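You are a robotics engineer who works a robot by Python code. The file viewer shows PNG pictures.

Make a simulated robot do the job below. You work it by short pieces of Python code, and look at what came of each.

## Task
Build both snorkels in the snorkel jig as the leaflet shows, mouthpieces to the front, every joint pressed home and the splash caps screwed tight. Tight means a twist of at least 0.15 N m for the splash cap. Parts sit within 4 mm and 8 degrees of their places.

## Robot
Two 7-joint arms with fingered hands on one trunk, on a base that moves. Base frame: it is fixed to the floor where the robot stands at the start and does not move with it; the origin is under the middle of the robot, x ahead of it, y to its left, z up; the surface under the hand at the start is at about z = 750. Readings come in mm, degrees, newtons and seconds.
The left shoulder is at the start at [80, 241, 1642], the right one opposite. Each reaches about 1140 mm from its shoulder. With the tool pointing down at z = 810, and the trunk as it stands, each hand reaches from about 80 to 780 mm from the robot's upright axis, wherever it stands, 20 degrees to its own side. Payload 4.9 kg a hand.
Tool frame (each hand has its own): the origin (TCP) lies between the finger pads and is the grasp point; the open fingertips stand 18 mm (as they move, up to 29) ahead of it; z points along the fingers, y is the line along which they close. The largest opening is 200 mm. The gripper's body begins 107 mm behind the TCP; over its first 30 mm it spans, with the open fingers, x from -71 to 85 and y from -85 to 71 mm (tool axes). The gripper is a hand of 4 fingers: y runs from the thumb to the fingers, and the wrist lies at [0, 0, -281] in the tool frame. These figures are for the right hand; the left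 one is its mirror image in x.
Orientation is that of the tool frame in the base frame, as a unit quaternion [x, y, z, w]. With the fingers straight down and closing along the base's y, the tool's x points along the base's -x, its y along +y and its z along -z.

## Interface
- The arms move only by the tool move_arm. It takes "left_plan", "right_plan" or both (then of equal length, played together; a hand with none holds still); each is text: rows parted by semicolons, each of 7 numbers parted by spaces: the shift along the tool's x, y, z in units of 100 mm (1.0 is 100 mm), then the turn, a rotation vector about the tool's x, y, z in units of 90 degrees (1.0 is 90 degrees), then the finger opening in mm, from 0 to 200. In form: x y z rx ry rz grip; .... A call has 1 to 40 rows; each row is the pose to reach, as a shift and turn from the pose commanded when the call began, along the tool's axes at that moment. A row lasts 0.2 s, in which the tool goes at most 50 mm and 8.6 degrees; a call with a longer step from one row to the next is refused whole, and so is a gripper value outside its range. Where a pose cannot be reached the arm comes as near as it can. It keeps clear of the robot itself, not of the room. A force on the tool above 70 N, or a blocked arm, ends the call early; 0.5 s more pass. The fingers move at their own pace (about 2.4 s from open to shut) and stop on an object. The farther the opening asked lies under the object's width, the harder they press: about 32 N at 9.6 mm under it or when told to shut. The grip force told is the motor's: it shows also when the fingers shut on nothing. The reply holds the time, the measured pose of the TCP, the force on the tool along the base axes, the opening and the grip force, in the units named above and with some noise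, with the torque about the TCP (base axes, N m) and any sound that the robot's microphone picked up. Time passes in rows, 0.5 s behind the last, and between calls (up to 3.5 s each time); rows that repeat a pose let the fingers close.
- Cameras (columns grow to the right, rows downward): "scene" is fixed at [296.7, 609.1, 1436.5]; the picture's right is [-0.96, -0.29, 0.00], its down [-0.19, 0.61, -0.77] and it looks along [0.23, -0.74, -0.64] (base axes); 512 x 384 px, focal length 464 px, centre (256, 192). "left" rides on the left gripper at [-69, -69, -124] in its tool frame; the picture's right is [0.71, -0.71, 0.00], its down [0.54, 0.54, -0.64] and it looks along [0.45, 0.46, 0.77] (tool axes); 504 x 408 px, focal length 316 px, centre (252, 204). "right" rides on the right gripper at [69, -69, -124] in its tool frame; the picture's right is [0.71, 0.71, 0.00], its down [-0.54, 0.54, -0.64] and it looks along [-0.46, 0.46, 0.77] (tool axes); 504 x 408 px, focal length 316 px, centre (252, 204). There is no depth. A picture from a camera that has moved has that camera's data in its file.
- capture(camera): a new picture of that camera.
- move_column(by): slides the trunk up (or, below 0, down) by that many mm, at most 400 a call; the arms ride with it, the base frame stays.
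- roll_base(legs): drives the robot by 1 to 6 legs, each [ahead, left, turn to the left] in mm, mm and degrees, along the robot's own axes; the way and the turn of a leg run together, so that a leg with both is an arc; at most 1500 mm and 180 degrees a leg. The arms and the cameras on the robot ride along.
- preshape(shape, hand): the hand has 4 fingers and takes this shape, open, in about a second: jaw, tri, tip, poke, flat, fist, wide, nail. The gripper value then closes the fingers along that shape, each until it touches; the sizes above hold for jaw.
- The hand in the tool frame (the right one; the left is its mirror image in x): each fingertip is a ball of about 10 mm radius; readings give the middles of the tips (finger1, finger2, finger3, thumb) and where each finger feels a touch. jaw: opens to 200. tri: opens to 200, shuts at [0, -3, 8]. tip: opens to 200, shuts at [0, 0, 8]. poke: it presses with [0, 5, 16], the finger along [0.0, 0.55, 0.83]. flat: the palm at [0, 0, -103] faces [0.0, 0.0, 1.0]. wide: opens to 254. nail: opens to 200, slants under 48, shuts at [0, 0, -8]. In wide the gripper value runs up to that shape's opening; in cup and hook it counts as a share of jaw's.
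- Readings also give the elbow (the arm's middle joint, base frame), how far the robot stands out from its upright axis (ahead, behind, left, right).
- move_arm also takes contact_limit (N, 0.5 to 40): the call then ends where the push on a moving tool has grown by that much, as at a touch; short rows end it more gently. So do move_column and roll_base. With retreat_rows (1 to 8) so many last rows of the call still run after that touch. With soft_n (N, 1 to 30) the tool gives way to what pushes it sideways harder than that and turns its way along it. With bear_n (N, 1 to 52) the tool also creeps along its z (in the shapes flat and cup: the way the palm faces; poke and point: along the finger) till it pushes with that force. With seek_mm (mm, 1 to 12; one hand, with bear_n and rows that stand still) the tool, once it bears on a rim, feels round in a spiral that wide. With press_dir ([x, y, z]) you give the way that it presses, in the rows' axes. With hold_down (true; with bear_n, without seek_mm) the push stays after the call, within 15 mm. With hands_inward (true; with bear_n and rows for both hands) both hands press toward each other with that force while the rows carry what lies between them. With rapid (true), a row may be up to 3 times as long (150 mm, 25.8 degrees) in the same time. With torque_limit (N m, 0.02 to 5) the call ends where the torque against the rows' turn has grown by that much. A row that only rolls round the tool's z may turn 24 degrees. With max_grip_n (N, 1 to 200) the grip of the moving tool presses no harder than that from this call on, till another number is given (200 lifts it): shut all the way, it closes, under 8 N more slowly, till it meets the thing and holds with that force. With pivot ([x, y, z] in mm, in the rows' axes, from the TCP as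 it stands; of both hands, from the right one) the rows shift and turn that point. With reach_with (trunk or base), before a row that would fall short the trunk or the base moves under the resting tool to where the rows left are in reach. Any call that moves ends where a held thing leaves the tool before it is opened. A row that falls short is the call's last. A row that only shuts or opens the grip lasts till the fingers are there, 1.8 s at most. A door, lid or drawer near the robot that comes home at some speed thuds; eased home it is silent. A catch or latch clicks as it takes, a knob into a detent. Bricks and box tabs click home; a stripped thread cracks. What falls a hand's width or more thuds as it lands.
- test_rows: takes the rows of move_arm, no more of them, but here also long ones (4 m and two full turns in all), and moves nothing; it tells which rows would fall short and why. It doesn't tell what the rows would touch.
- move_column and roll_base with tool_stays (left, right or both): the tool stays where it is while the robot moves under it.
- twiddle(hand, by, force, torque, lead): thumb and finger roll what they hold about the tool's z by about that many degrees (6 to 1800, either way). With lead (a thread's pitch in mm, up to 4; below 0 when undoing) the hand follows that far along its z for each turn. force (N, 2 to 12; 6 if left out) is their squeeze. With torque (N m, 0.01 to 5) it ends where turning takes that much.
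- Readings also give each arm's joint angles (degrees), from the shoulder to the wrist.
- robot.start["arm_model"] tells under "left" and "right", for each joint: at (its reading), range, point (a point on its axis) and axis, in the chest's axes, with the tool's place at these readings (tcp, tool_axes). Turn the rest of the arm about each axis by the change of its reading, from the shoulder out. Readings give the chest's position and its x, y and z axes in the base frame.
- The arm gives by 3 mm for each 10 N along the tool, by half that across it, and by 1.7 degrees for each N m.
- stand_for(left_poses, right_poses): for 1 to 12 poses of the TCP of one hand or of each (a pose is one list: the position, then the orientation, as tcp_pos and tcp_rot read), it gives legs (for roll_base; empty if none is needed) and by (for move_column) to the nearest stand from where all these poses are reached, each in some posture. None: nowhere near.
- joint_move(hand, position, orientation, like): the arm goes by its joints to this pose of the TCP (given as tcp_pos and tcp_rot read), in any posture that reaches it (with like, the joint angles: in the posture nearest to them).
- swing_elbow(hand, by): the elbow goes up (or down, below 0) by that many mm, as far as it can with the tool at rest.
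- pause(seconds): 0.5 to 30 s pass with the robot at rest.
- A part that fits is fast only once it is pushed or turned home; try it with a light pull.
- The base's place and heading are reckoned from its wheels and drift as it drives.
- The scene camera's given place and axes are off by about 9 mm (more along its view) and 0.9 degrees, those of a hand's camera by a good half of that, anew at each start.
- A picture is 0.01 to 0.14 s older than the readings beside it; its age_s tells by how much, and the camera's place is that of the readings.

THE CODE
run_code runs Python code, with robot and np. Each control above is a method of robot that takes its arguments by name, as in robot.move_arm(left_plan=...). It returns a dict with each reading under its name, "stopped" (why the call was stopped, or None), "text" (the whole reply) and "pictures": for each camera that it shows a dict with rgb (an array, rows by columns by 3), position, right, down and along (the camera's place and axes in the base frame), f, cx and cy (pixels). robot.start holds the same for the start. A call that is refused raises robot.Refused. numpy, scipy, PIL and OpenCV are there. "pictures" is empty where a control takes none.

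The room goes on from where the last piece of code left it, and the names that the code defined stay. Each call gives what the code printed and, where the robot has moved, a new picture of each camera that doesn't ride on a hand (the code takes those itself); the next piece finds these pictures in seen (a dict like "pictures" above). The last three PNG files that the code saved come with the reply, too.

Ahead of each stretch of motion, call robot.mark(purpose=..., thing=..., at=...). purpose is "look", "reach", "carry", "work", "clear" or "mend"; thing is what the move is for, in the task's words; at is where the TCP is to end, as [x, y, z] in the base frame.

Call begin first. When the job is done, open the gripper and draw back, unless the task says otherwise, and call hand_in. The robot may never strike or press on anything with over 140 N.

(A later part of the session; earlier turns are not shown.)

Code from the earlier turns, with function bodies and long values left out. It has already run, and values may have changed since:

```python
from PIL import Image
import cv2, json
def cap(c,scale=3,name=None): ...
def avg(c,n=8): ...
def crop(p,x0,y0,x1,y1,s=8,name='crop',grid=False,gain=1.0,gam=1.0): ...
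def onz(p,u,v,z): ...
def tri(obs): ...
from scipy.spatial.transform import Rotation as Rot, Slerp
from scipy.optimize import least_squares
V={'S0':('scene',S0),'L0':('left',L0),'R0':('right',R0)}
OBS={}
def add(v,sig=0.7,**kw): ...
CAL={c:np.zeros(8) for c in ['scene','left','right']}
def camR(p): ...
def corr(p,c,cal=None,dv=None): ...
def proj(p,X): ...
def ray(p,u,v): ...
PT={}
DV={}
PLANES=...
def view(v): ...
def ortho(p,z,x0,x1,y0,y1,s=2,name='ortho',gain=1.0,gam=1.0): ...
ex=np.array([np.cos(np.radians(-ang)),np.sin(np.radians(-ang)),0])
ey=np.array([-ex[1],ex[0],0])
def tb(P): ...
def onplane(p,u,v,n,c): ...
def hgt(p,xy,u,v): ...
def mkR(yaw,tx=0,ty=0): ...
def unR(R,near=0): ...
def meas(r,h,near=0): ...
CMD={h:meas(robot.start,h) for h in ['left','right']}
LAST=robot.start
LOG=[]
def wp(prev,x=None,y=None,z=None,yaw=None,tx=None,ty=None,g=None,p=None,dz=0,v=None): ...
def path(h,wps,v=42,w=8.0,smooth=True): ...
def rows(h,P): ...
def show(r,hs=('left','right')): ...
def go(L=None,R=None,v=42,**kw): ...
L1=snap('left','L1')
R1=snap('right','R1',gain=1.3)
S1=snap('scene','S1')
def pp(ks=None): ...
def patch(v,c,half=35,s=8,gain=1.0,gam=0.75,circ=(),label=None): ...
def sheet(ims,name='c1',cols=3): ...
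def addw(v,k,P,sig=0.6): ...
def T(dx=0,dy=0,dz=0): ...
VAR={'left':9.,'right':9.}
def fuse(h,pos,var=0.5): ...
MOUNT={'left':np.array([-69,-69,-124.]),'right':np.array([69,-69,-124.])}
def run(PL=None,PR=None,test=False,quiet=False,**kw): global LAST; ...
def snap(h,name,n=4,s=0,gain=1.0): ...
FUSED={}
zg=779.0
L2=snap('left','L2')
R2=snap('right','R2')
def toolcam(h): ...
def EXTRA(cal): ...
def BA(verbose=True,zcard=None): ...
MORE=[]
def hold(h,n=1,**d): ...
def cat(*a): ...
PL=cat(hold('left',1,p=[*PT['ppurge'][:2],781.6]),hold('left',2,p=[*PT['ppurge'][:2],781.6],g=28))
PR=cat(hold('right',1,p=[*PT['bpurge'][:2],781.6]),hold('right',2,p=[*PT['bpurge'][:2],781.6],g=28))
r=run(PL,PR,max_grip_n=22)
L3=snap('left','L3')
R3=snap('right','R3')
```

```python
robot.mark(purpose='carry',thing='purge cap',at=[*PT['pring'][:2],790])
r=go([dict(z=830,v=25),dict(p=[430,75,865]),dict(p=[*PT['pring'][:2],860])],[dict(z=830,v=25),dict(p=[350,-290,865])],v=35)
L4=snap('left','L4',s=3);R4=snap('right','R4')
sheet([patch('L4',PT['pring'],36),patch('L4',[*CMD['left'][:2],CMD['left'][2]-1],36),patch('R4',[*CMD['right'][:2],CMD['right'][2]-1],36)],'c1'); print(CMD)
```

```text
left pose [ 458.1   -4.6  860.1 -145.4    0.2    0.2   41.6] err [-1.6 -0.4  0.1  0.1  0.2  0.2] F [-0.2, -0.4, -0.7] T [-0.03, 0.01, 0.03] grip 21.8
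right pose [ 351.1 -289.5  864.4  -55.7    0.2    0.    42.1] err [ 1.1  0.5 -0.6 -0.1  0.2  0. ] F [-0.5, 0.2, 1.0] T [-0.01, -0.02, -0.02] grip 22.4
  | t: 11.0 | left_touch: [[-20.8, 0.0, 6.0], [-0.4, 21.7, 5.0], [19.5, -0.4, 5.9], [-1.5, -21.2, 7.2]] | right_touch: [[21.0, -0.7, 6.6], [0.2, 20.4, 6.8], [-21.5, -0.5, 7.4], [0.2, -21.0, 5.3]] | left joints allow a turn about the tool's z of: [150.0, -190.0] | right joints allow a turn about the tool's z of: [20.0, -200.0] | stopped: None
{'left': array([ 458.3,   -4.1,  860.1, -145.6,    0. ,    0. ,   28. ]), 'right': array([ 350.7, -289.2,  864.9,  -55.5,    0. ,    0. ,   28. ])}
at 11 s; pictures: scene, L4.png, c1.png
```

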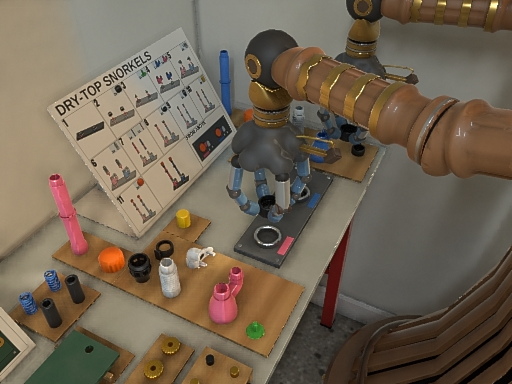

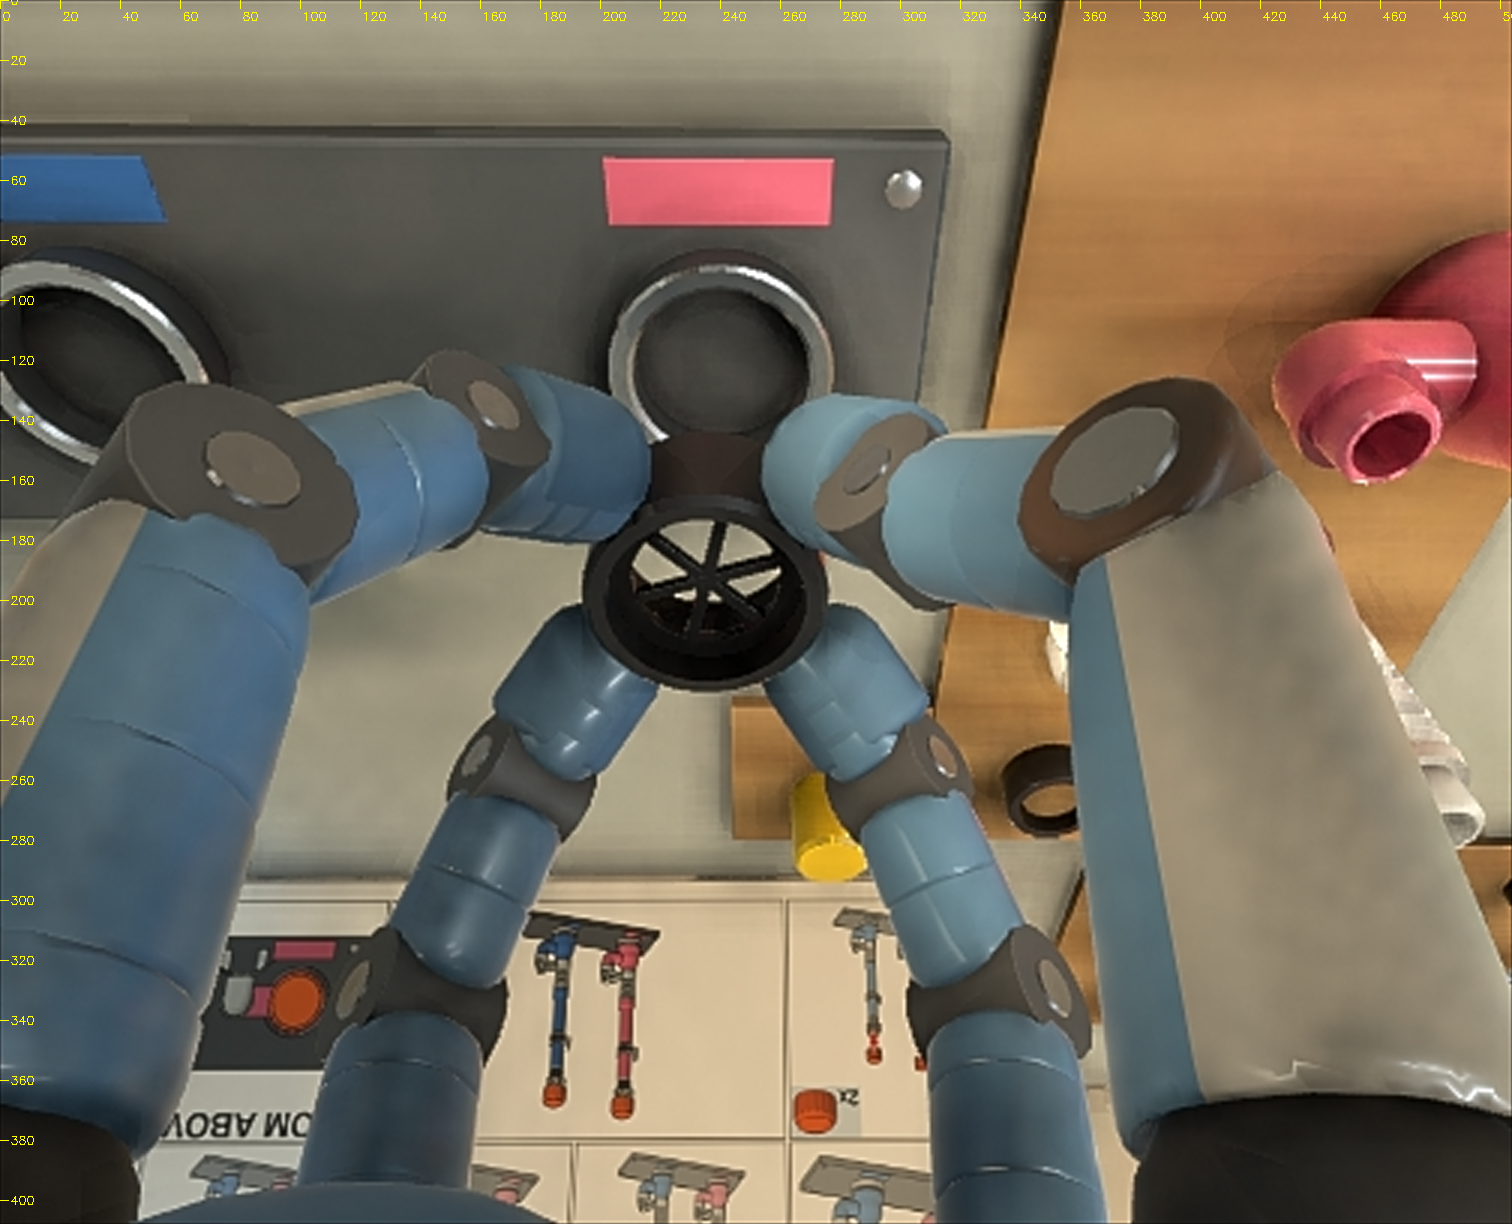

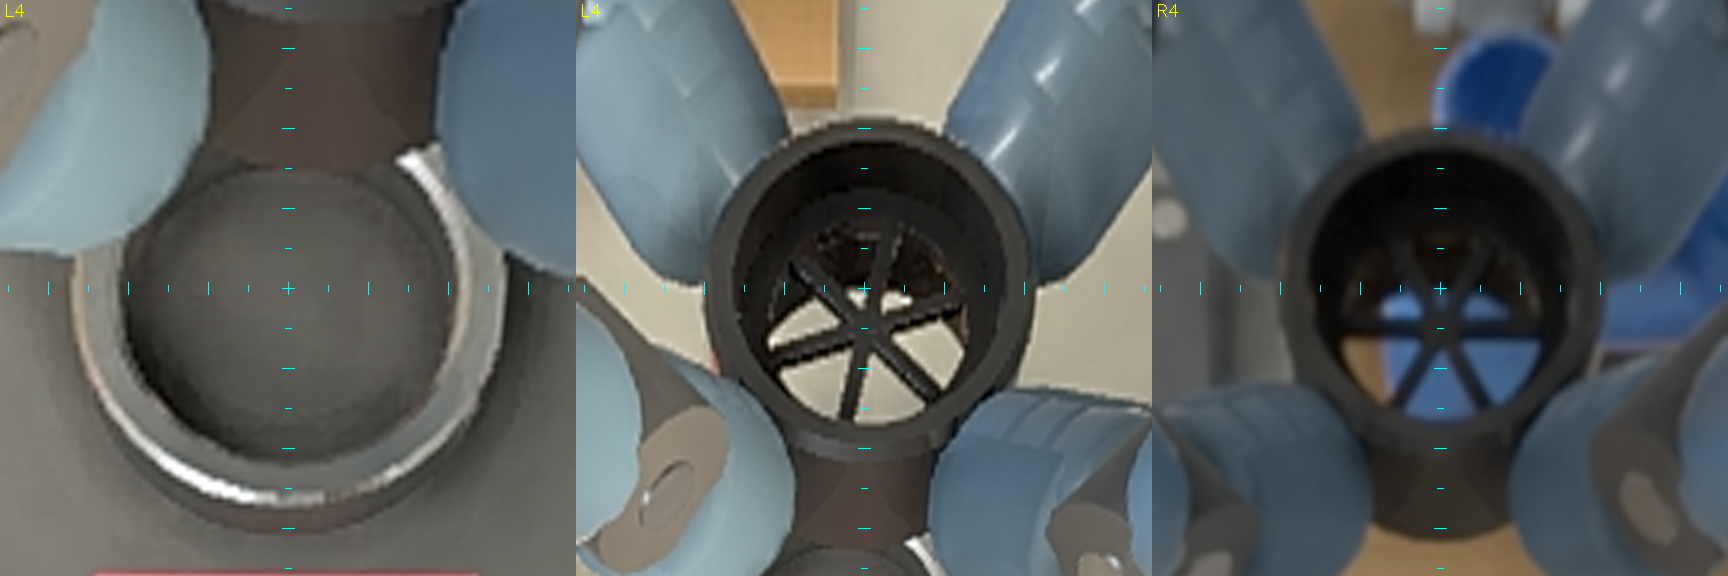

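```python
L4b=avg('left',12)
a=crop(L4b,165,298,230,380,13,'t'); b=crop(L4b,55,305,125,360,12,'t',gam=0.6); c=crop(L1,180,305,220,360,13,'t')
sheet([a[::-1,::-1],b[::-1,::-1]],'c1'); sheet([c[::-1,::-1]],'c2')
src=np.float32([[47,107.5],[181.5,27.5],[239,135.8],[138.3,238.3]])-.5
dst=np.float32([[30,30],[1470,30],[1470,1130],[30,1130]])
H=cv2.getPerspectiveTransform(src,dst)
o=cv2.warpPerspective(S1['rgb'].astype(np.float32),H,(1500,1160),flags=cv2.INTER_CUBIC)
Image.fromarray(np.clip(o*1.3,0,255).astype(np.uint8)).save('leaf.png')
```

```text
at 11 s; pictures: c1.png, c2.png, leaf.png
```

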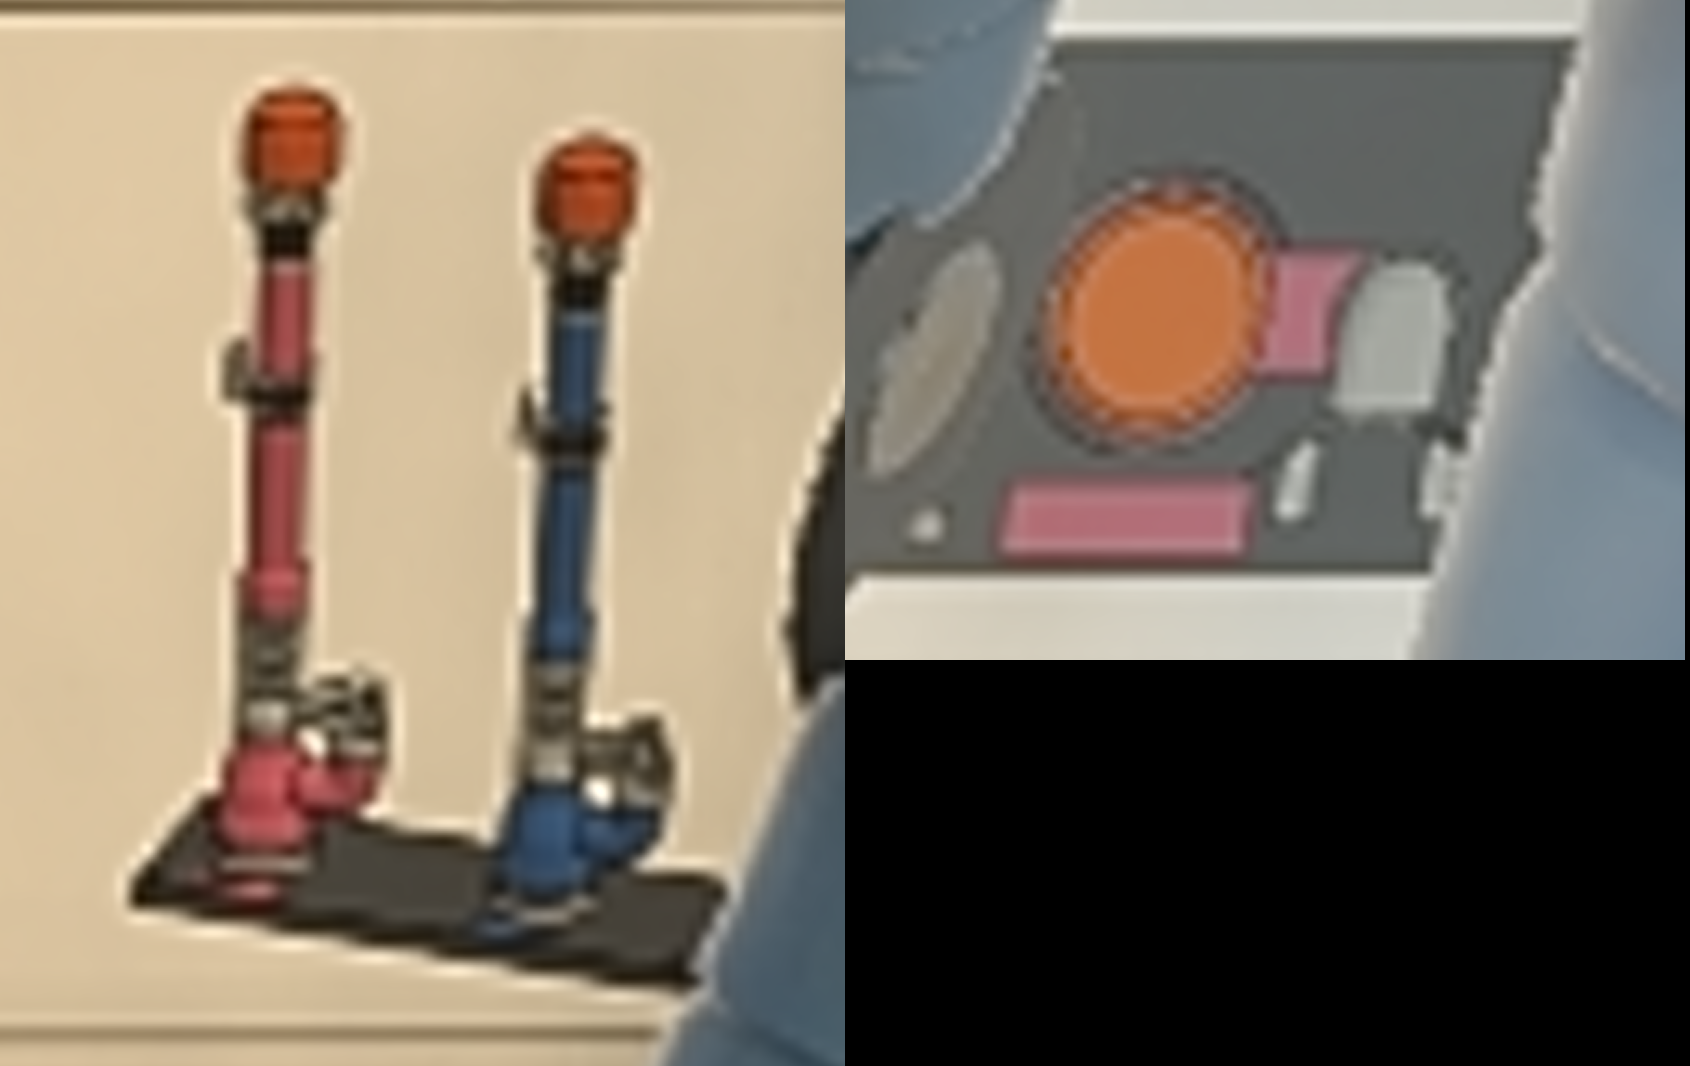

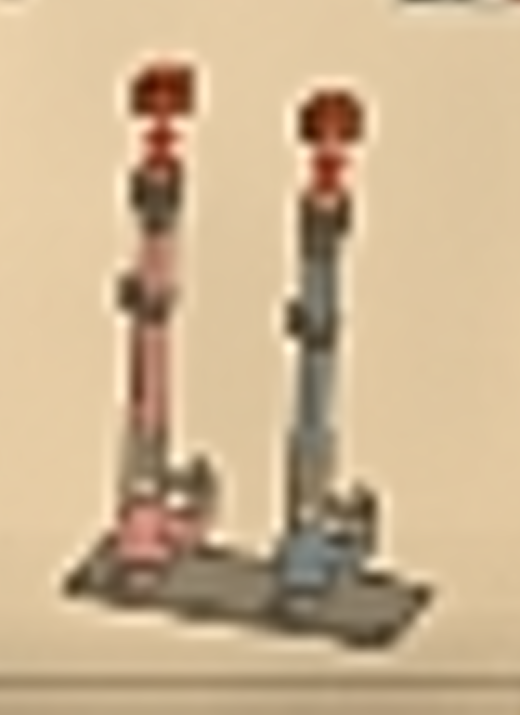

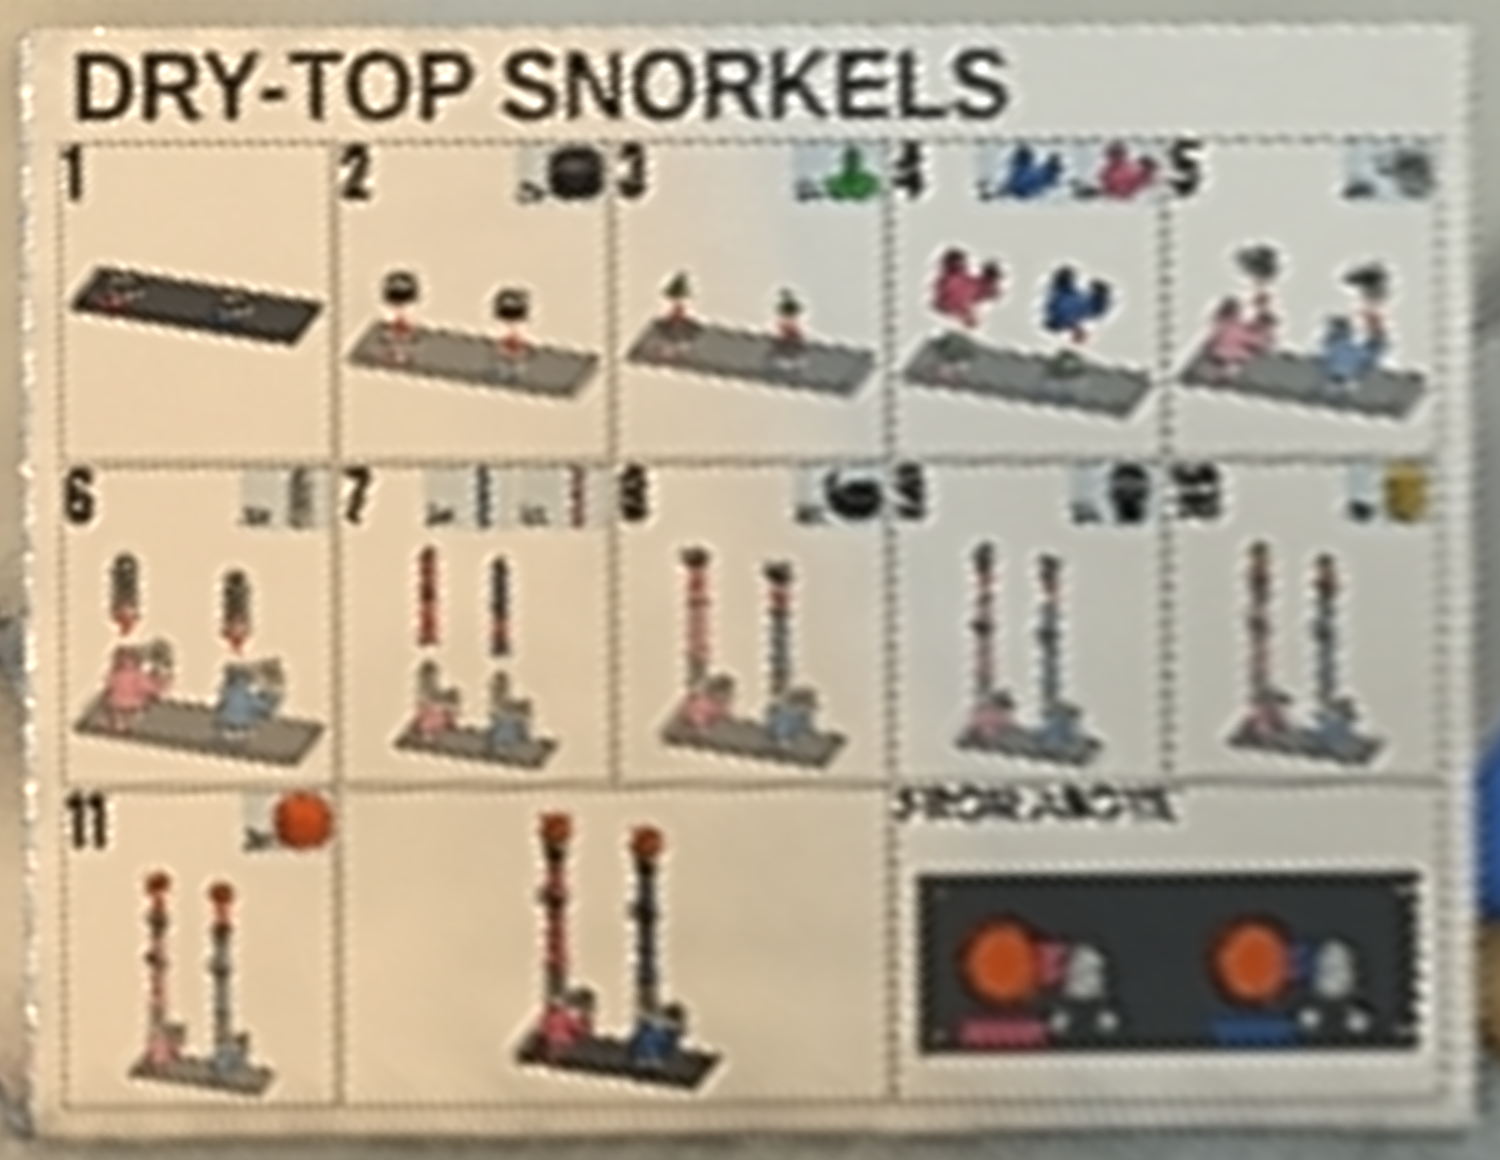

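```python
addw('L4','pring',PT['pring']+T(0,-0.2),0.4)
add('L4',sig=0.5,sFL=(301,63))
tg=PT['pring']+T(-0.5,0.5)
robot.mark(purpose='carry',thing='purge cap',at=[*tg[:2],788])
r=go([dict(p=[*tg[:2],803])],v=25)
def down(h,z,step=4,**kw):
    n=int(np.ceil(abs(CMD[h][2]-z)/step)); P=np.array([wp(CMD[h],z=CMD[h][2]+(z-CMD[h][2])*(i+1)/n) for i in range(n)])
    return run(**{('PL' if h=='left' else 'PR'):P},**kw)
r=down('left',783,3,contact_limit=6)
L5=snap('left','L5'); S5=snap('scene','S5')
sheet([crop(L5,150,90,350,290,4,'t',True,gam=.7),crop(S5,220,180,320,280,8,'t',True,gam=.7)],'c1')
```

```text
left pose [ 460.6   -5.   804.2 -145.6    0.1    0.1   41.6] err [ 1.3 -1.4  1.2 -0.   0.1  0.1] F [0.5, -1.0, 1.2] T [-0.04, -0.01, 0.03] grip 22.0
  | t: 12.4 | left_touch: [[-20.9, 0.4, 6.5], [0.3, 20.2, 5.4], [20.7, -0.7, 5.8], [-0.7, -20.7, 7.9]] | right_touch: [[21.1, 0.5, 7.0], [-0.6, 20.7, 6.9], [-20.1, -0.6, 7.5], [-0.3, -21.4, 5.8]] | left joints allow a turn about the tool's z of: [150.0, -190.0] | stopped: None
left pose [ 461.6   -4.1  795.7 -145.4    0.1    0.1   41.6] err [ 1.6  0.2 12.7  0.1  0.1  0.1] F [-0.5, 2.0, 1.2] T [0.03, 0.0, -0.04] grip 21.8
  | t: 14.0 | left_touch: [[-21.4, -0.1, 5.6], [-1.4, 20.8, 4.7], [20.4, 0.0, 4.5], [-1.1, -20.8, 6.1]] | right_touch: [[20.4, -0.6, 6.3], [0.3, 21.4, 7.4], [-21.2, 0.4, 6.8], [0.7, -20.4, 5.7]] | left joints allow a turn about the tool's z of: [150.0, -190.0] | stopped in row 6 (left hand): the force on the tool changed by as much as was asked; the commanded pose now lies on the row's line, as far along as the tool got | stopped: stopped in row 6 (left hand): the force on the tool changed by as much as was asked; the commanded pose now lies on the row's line, as far along as the tool got
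at 14 s; pictures: scene, t.png, c1.png
```

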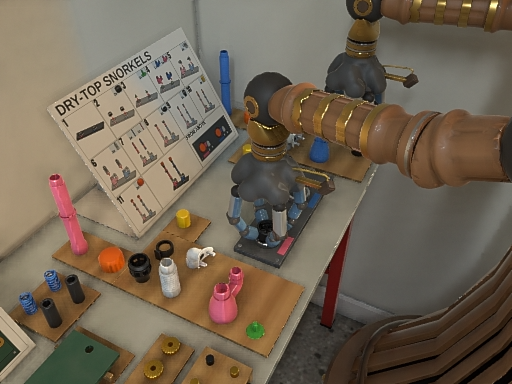

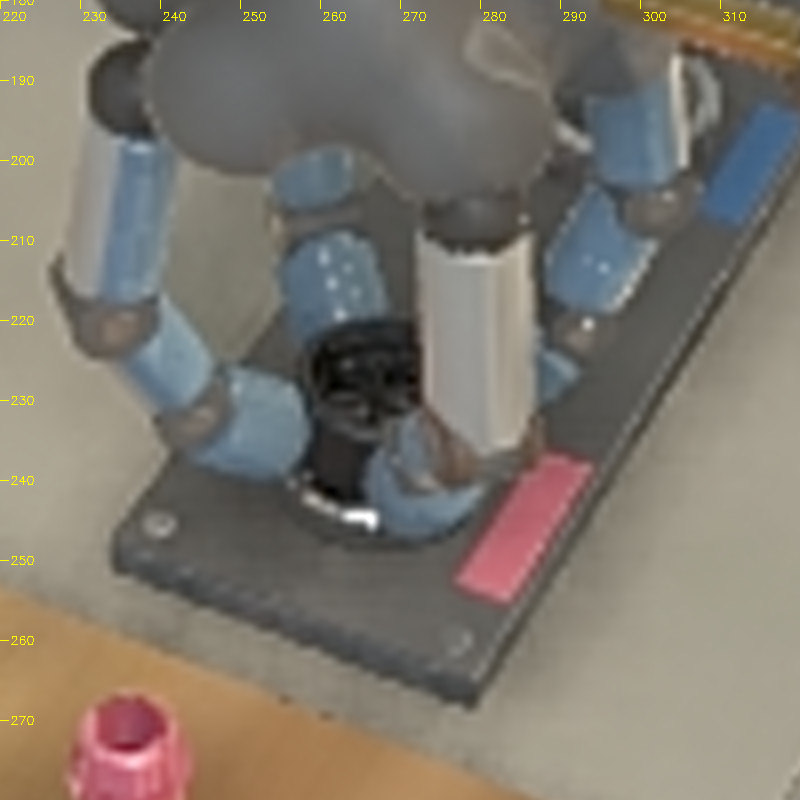

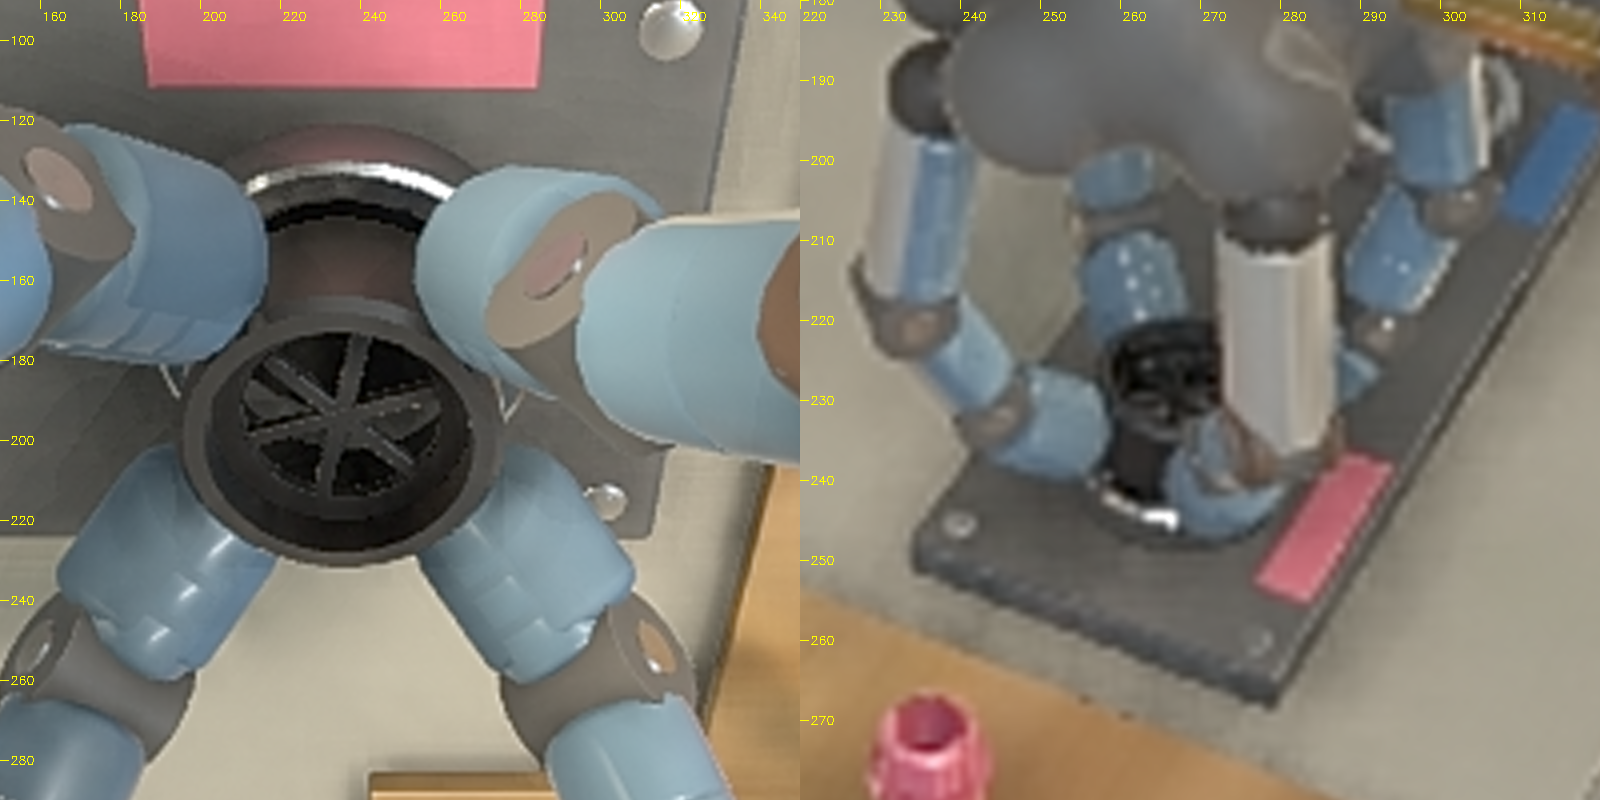

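```python
add('L5',sig=0.5,sFL=(150+668/4,90+30/4),sBL=(150+604/4,90+502/4))
print(CMD['left'])
V['L5'][1]['position']=CMD['left'][:3]+mkR(*CMD['left'][3:6]).apply(MOUNT['left'])
s=BA(); pp(['pring','sFL','sBL'])
sheet([patch('L5',PT['pring'],36,circ=[21.3,27.2]),patch('L5',[*PT['pring'][:2],CMD['left'][2]-0.3],36,circ=[17.1,20.8]),patch('L5',[*PT['pring'][:2],762],36,circ=[27.5])],'c1')
```

```text
[ 461.7   -4.4  795.3 -145.6    0.     0.    28. ]
cost 30.529843995630618 n 104
scene [-8.77  6.73 -2.74 -0.91  0.71  0.37]
left [ 7.   -4.71 -2.91 -0.19  0.3   0.09]
right [ 0.65  0.86 -2.65 -0.54 -0.24  0.1 ]
L0 rms 0.34 [-0.46 -0.26  0.39 -0.02  0.06  0.04] {}
L1 rms 0.39 [ 0.48 -0.58  0.38 -0.05 -0.04 -0.  ] {}
L2 rms 0.05 [-0.14  0.1  -0.13  0.01  0.02  0.  ] {}
L4 rms 0.09 [ 0.24 -0.02  0.07 -0.   -0.04 -0.01] {}
L5 rms 0.11 [-0.45  0.19 -0.19  0.02  0.06  0.01] {}
R0 rms 0.20 [ 0.48 -0.56 -0.06 -0.04 -0.05 -0.09] {}
R1 rms 0.42 [ 0.21  0.25  0.05  0.02 -0.03  0.05] {'bcage': [-0.1, 1.4]}
R2 rms 0.06 [-0.08  0.22 -0.09  0.02  0.01  0.01] {}
S0 rms 0.36 [ 0.  0. -0.  0.  0. -0.] {}
pring [459.7  -4.3 772.2] [452.7  79.9 772.2]
sFL [427.4  43.5 762.6] [412.2 121.  762.6]
sBL [506.   28.9 762.7] [492.1 121.  762.7]
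at 14 s; pictures: c1.png
```

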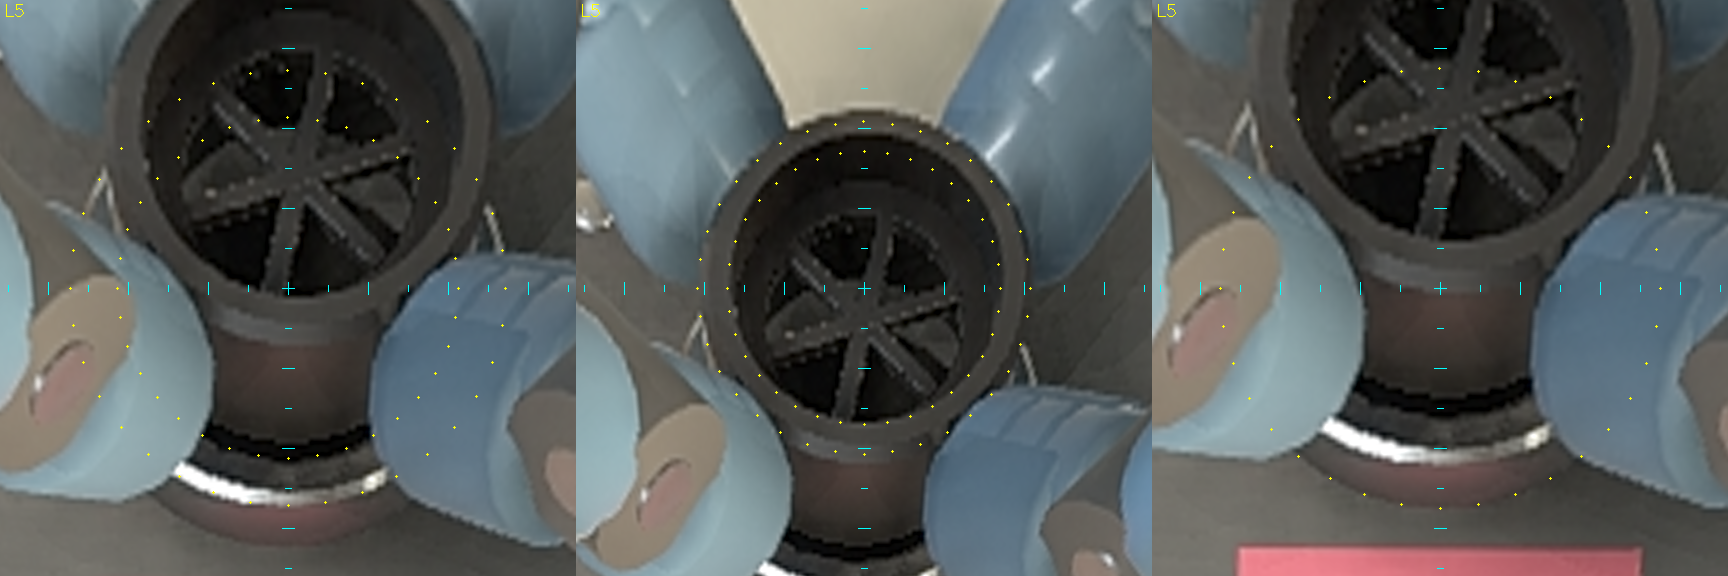

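```python
robot.mark(purpose='work',thing='purge cap',at=[459.5,-3.9,788])
CMD['left'][:2]=[461.5,-4.3]
P=cat(hold('left',1,p=[459.4,-3.8]),np.array([wp(CMD['left'],p=[459.4,-3.8,z]) for z in np.arange(793,781,-2.)]))
r=run(P,contact_limit=12)
L6=snap('left','L6'); S6=snap('scene','S6'); print(CMD['left'])
sheet([crop(L6,150,90,350,290,4,'t',True,gam=.7),crop(S6,220,180,320,280,8,'t',True,gam=.7)],'c1')
sheet([patch('L6',PT['pring'],36,circ=[21.3,27.2]),patch('L6',[*PT['pring'][:2],787],36,circ=[17.1,20.8])],'c2')
```

```text
left pose [ 459.6   -2.5  792.  -145.7   -0.1    0.1   41. ] err [ 0.2  1.3  9.  -0.1 -0.1  0.1] F [-1.5, -0.2, 3.1] T [-0.01, -0.03, -0.02] grip 22.3
  | t: 15.7 | left_touch: [[-20.7, 0.0, 6.0], [0.8, 22.1, 6.2], [20.7, 0.0, 5.2], [-1.6, -19.7, 6.5]] | right_touch: [[21.4, 0.2, 7.0], [0.0, 20.9, 7.3], [-21.2, 0.4, 7.6], [-0.3, -20.9, 5.4]] | left joints allow a turn about the tool's z of: [150.0, -190.0] | stopped in row 6 (left hand): the force on the tool changed by as much as was asked; the commanded pose now lies on the row's line, as far along as the tool got | stopped: stopped in row 6 (left hand): the force on the tool changed by as much as was asked; the commanded pose now lies on the row's line, as far along as the tool got
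[ 459.8   -2.5  791.  -145.6    0.     0.    28. ]
at 16 s; pictures: scene, t.png, c1.png, c2.png
```

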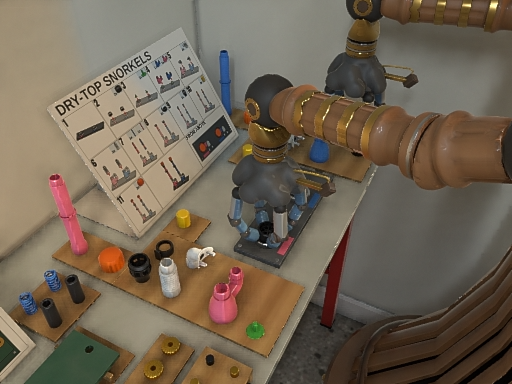

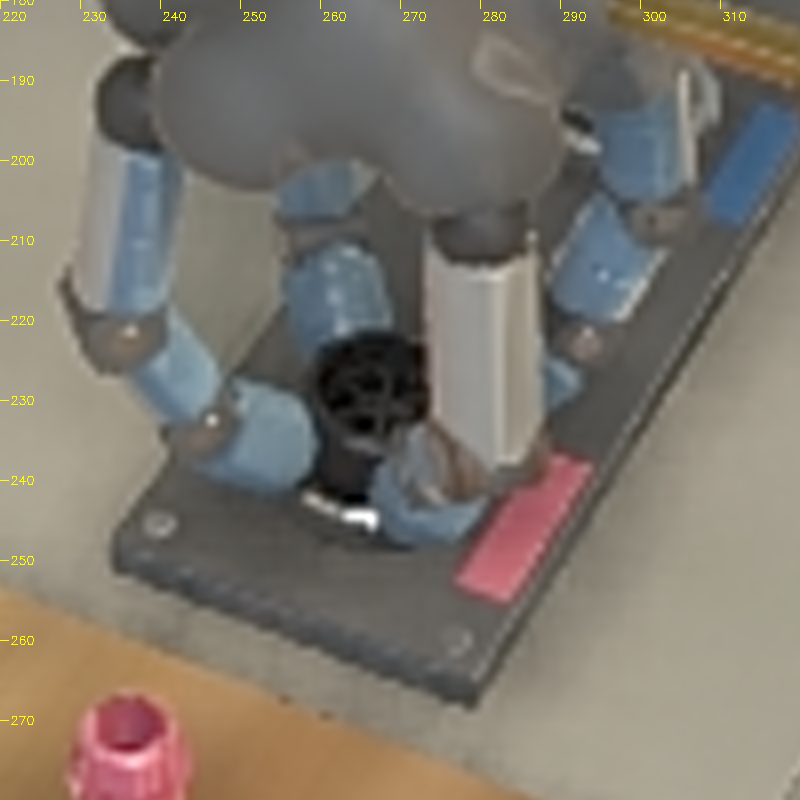

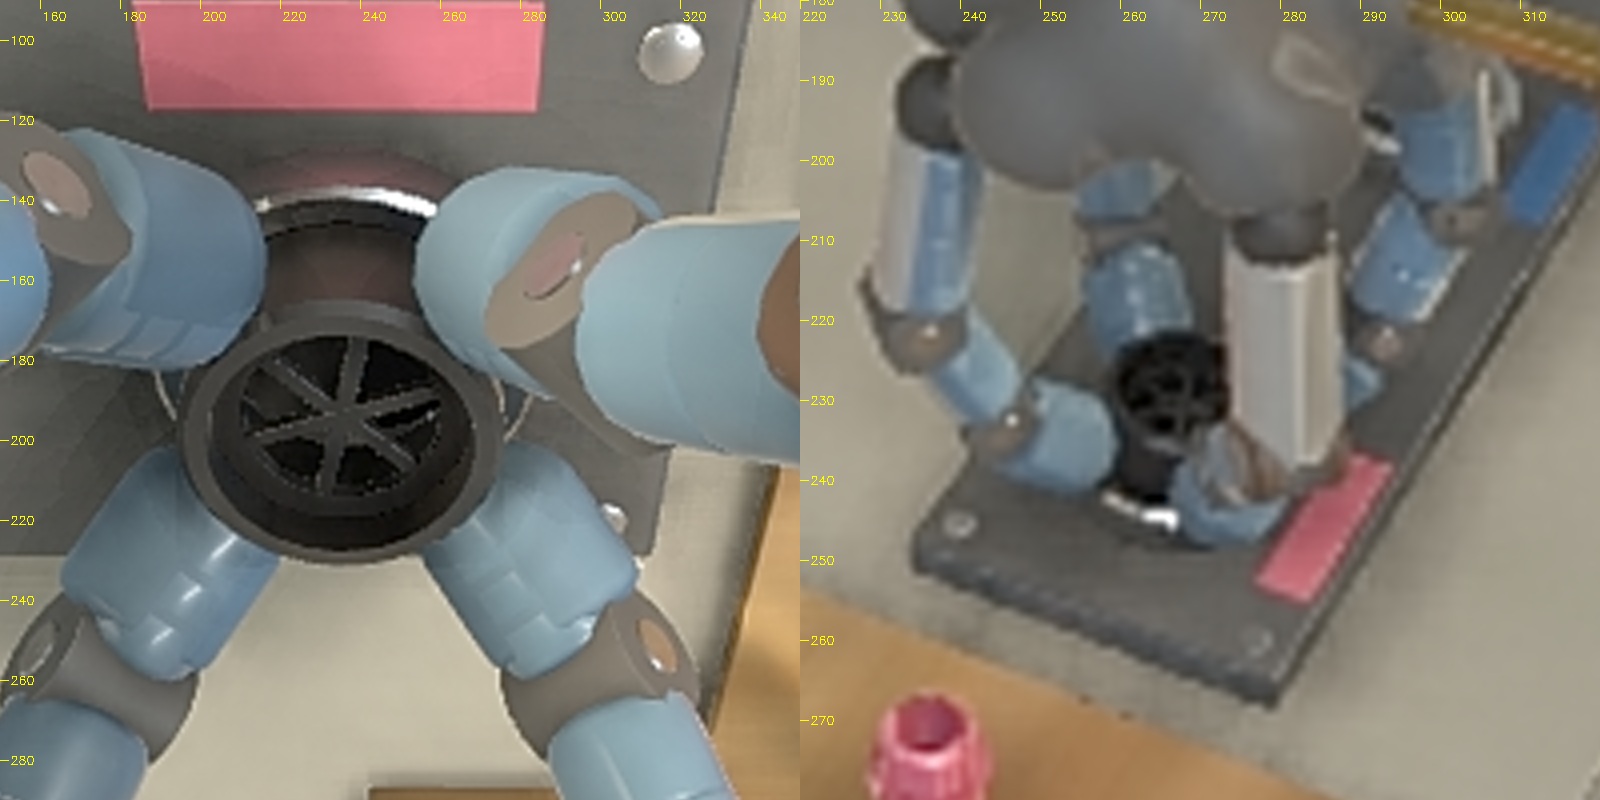

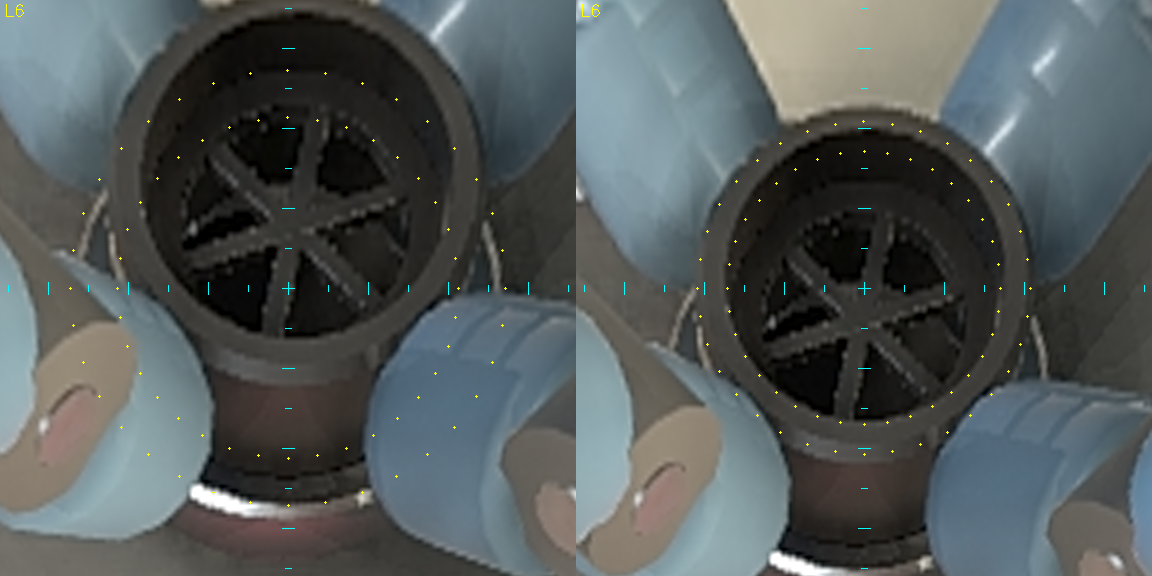

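```python
r=run(hold('left',6),bear_n=18)
L7=snap('left','L7'); S7=snap('scene','S7'); print(CMD['left'])
sheet([crop(L7,150,90,350,290,4,'t',True,gam=.7),crop(S7,220,180,320,280,8,'t',True,gam=.7)],'c1')
```

```text
left pose [ 459.9   -2.9  791.5 -145.7   -0.3    0.    42. ] err [ 0.1 -0.4  0.5 -0.1 -0.3  0. ] F [-1.9, 2.4, 17.1] T [-0.11, 0.08, -0.01] grip 21.4
  | t: 17.0 | left_mean force: [-2.42, 1.89, 15.64] | left_touch: [[-21.3, 0.3, 9.4], [0.6, 20.9, 7.3], [20.9, -1.1, 7.2], [0.1, -21.3, 6.1]] | right_mean force: [-0.14, 0.06, -0.23] | right_touch: [[21.3, -0.3, 7.0], [1.3, 21.0, 6.8], [-21.1, -0.1, 6.8], [-0.1, -20.7, 6.0]] | left joints allow a turn about the tool's z of: [150.0, -190.0] | stopped: None
[ 460.2   -3.3  786.4 -145.6    0.     0.    28. ]
at 17 s; pictures: scene, t.png, c1.png
```

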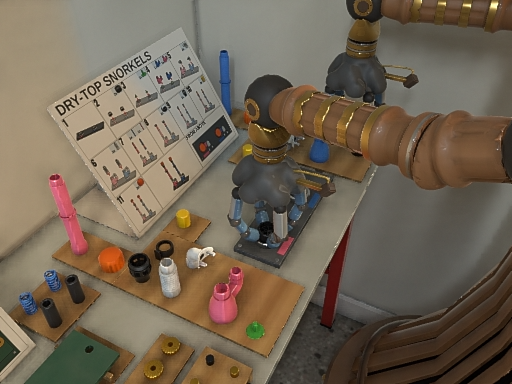

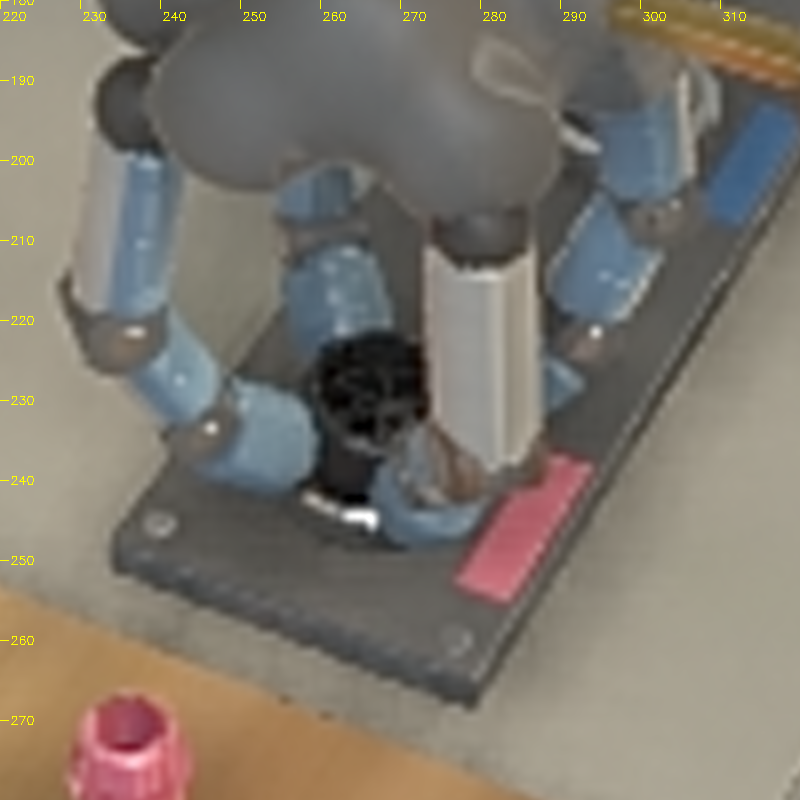

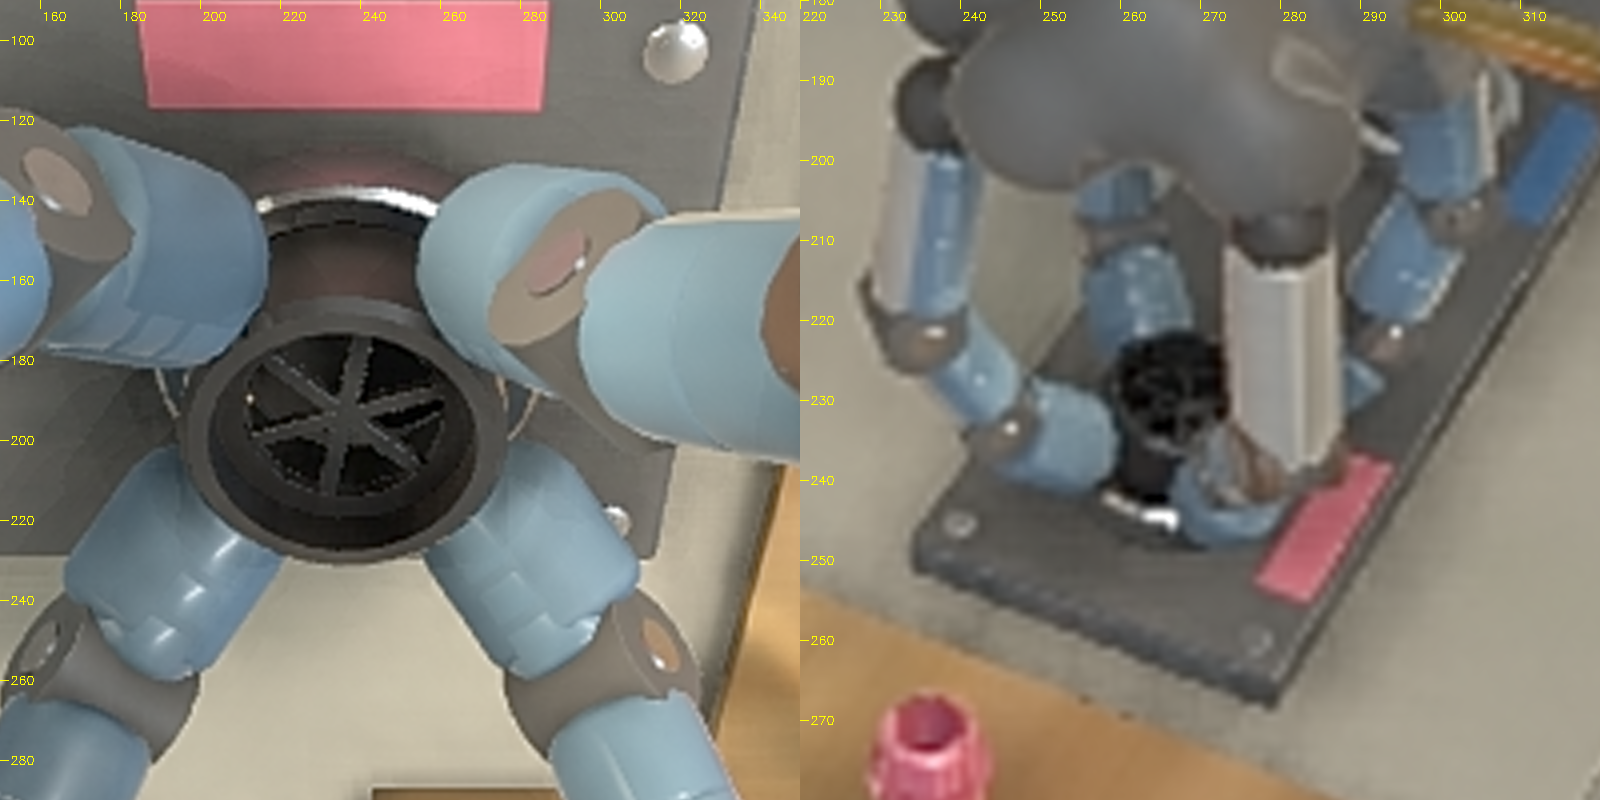

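```python
robot.mark(purpose='clear',thing='purge cap',at=[460,-3,835])
z0=CMD['left'][2]
P=cat(hold('left',1,dz=2.5,g=46),hold('left',1,dz=5,g=58),hold('left',1,dz=12,g=58),hold('left',1,dz=28,g=58),hold('left',1,dz=44,g=58),hold('left',1,dz=52,g=58))
VAR['left']=100
r=run(P)
L8=snap('left','L8',s=3); S8=snap('scene','S8'); print(z0,CMD['left'])
sheet([patch('L8',PT['pring'],36,circ=[21.3,27.2]),patch('L8',[*PT['pring'][:2],787],36,circ=[17.1,20.8])],'c2')
```

```text
left pose [ 457.1   -3.2  836.4 -145.6   -0.     0.1   58.1] err [-3.1  0.1 -2.  -0.  -0.   0.1] F [-0.6, -0.1, 0.3] T [0.0, 0.03, 0.0] grip 0.1
  | t: 18.7 | right_touch: [[21.2, -0.1, 6.4], [-0.1, 21.4, 7.0], [-20.8, 1.1, 7.3], [-0.2, -21.2, 5.9]] | left joints allow a turn about the tool's z of: [150.0, -190.0] | stopped: None
786.3931833370461 [ 457.7   -4.   836.1 -145.6    0.     0.    58. ]
at 19 s; pictures: scene, L8.png, c2.png
```

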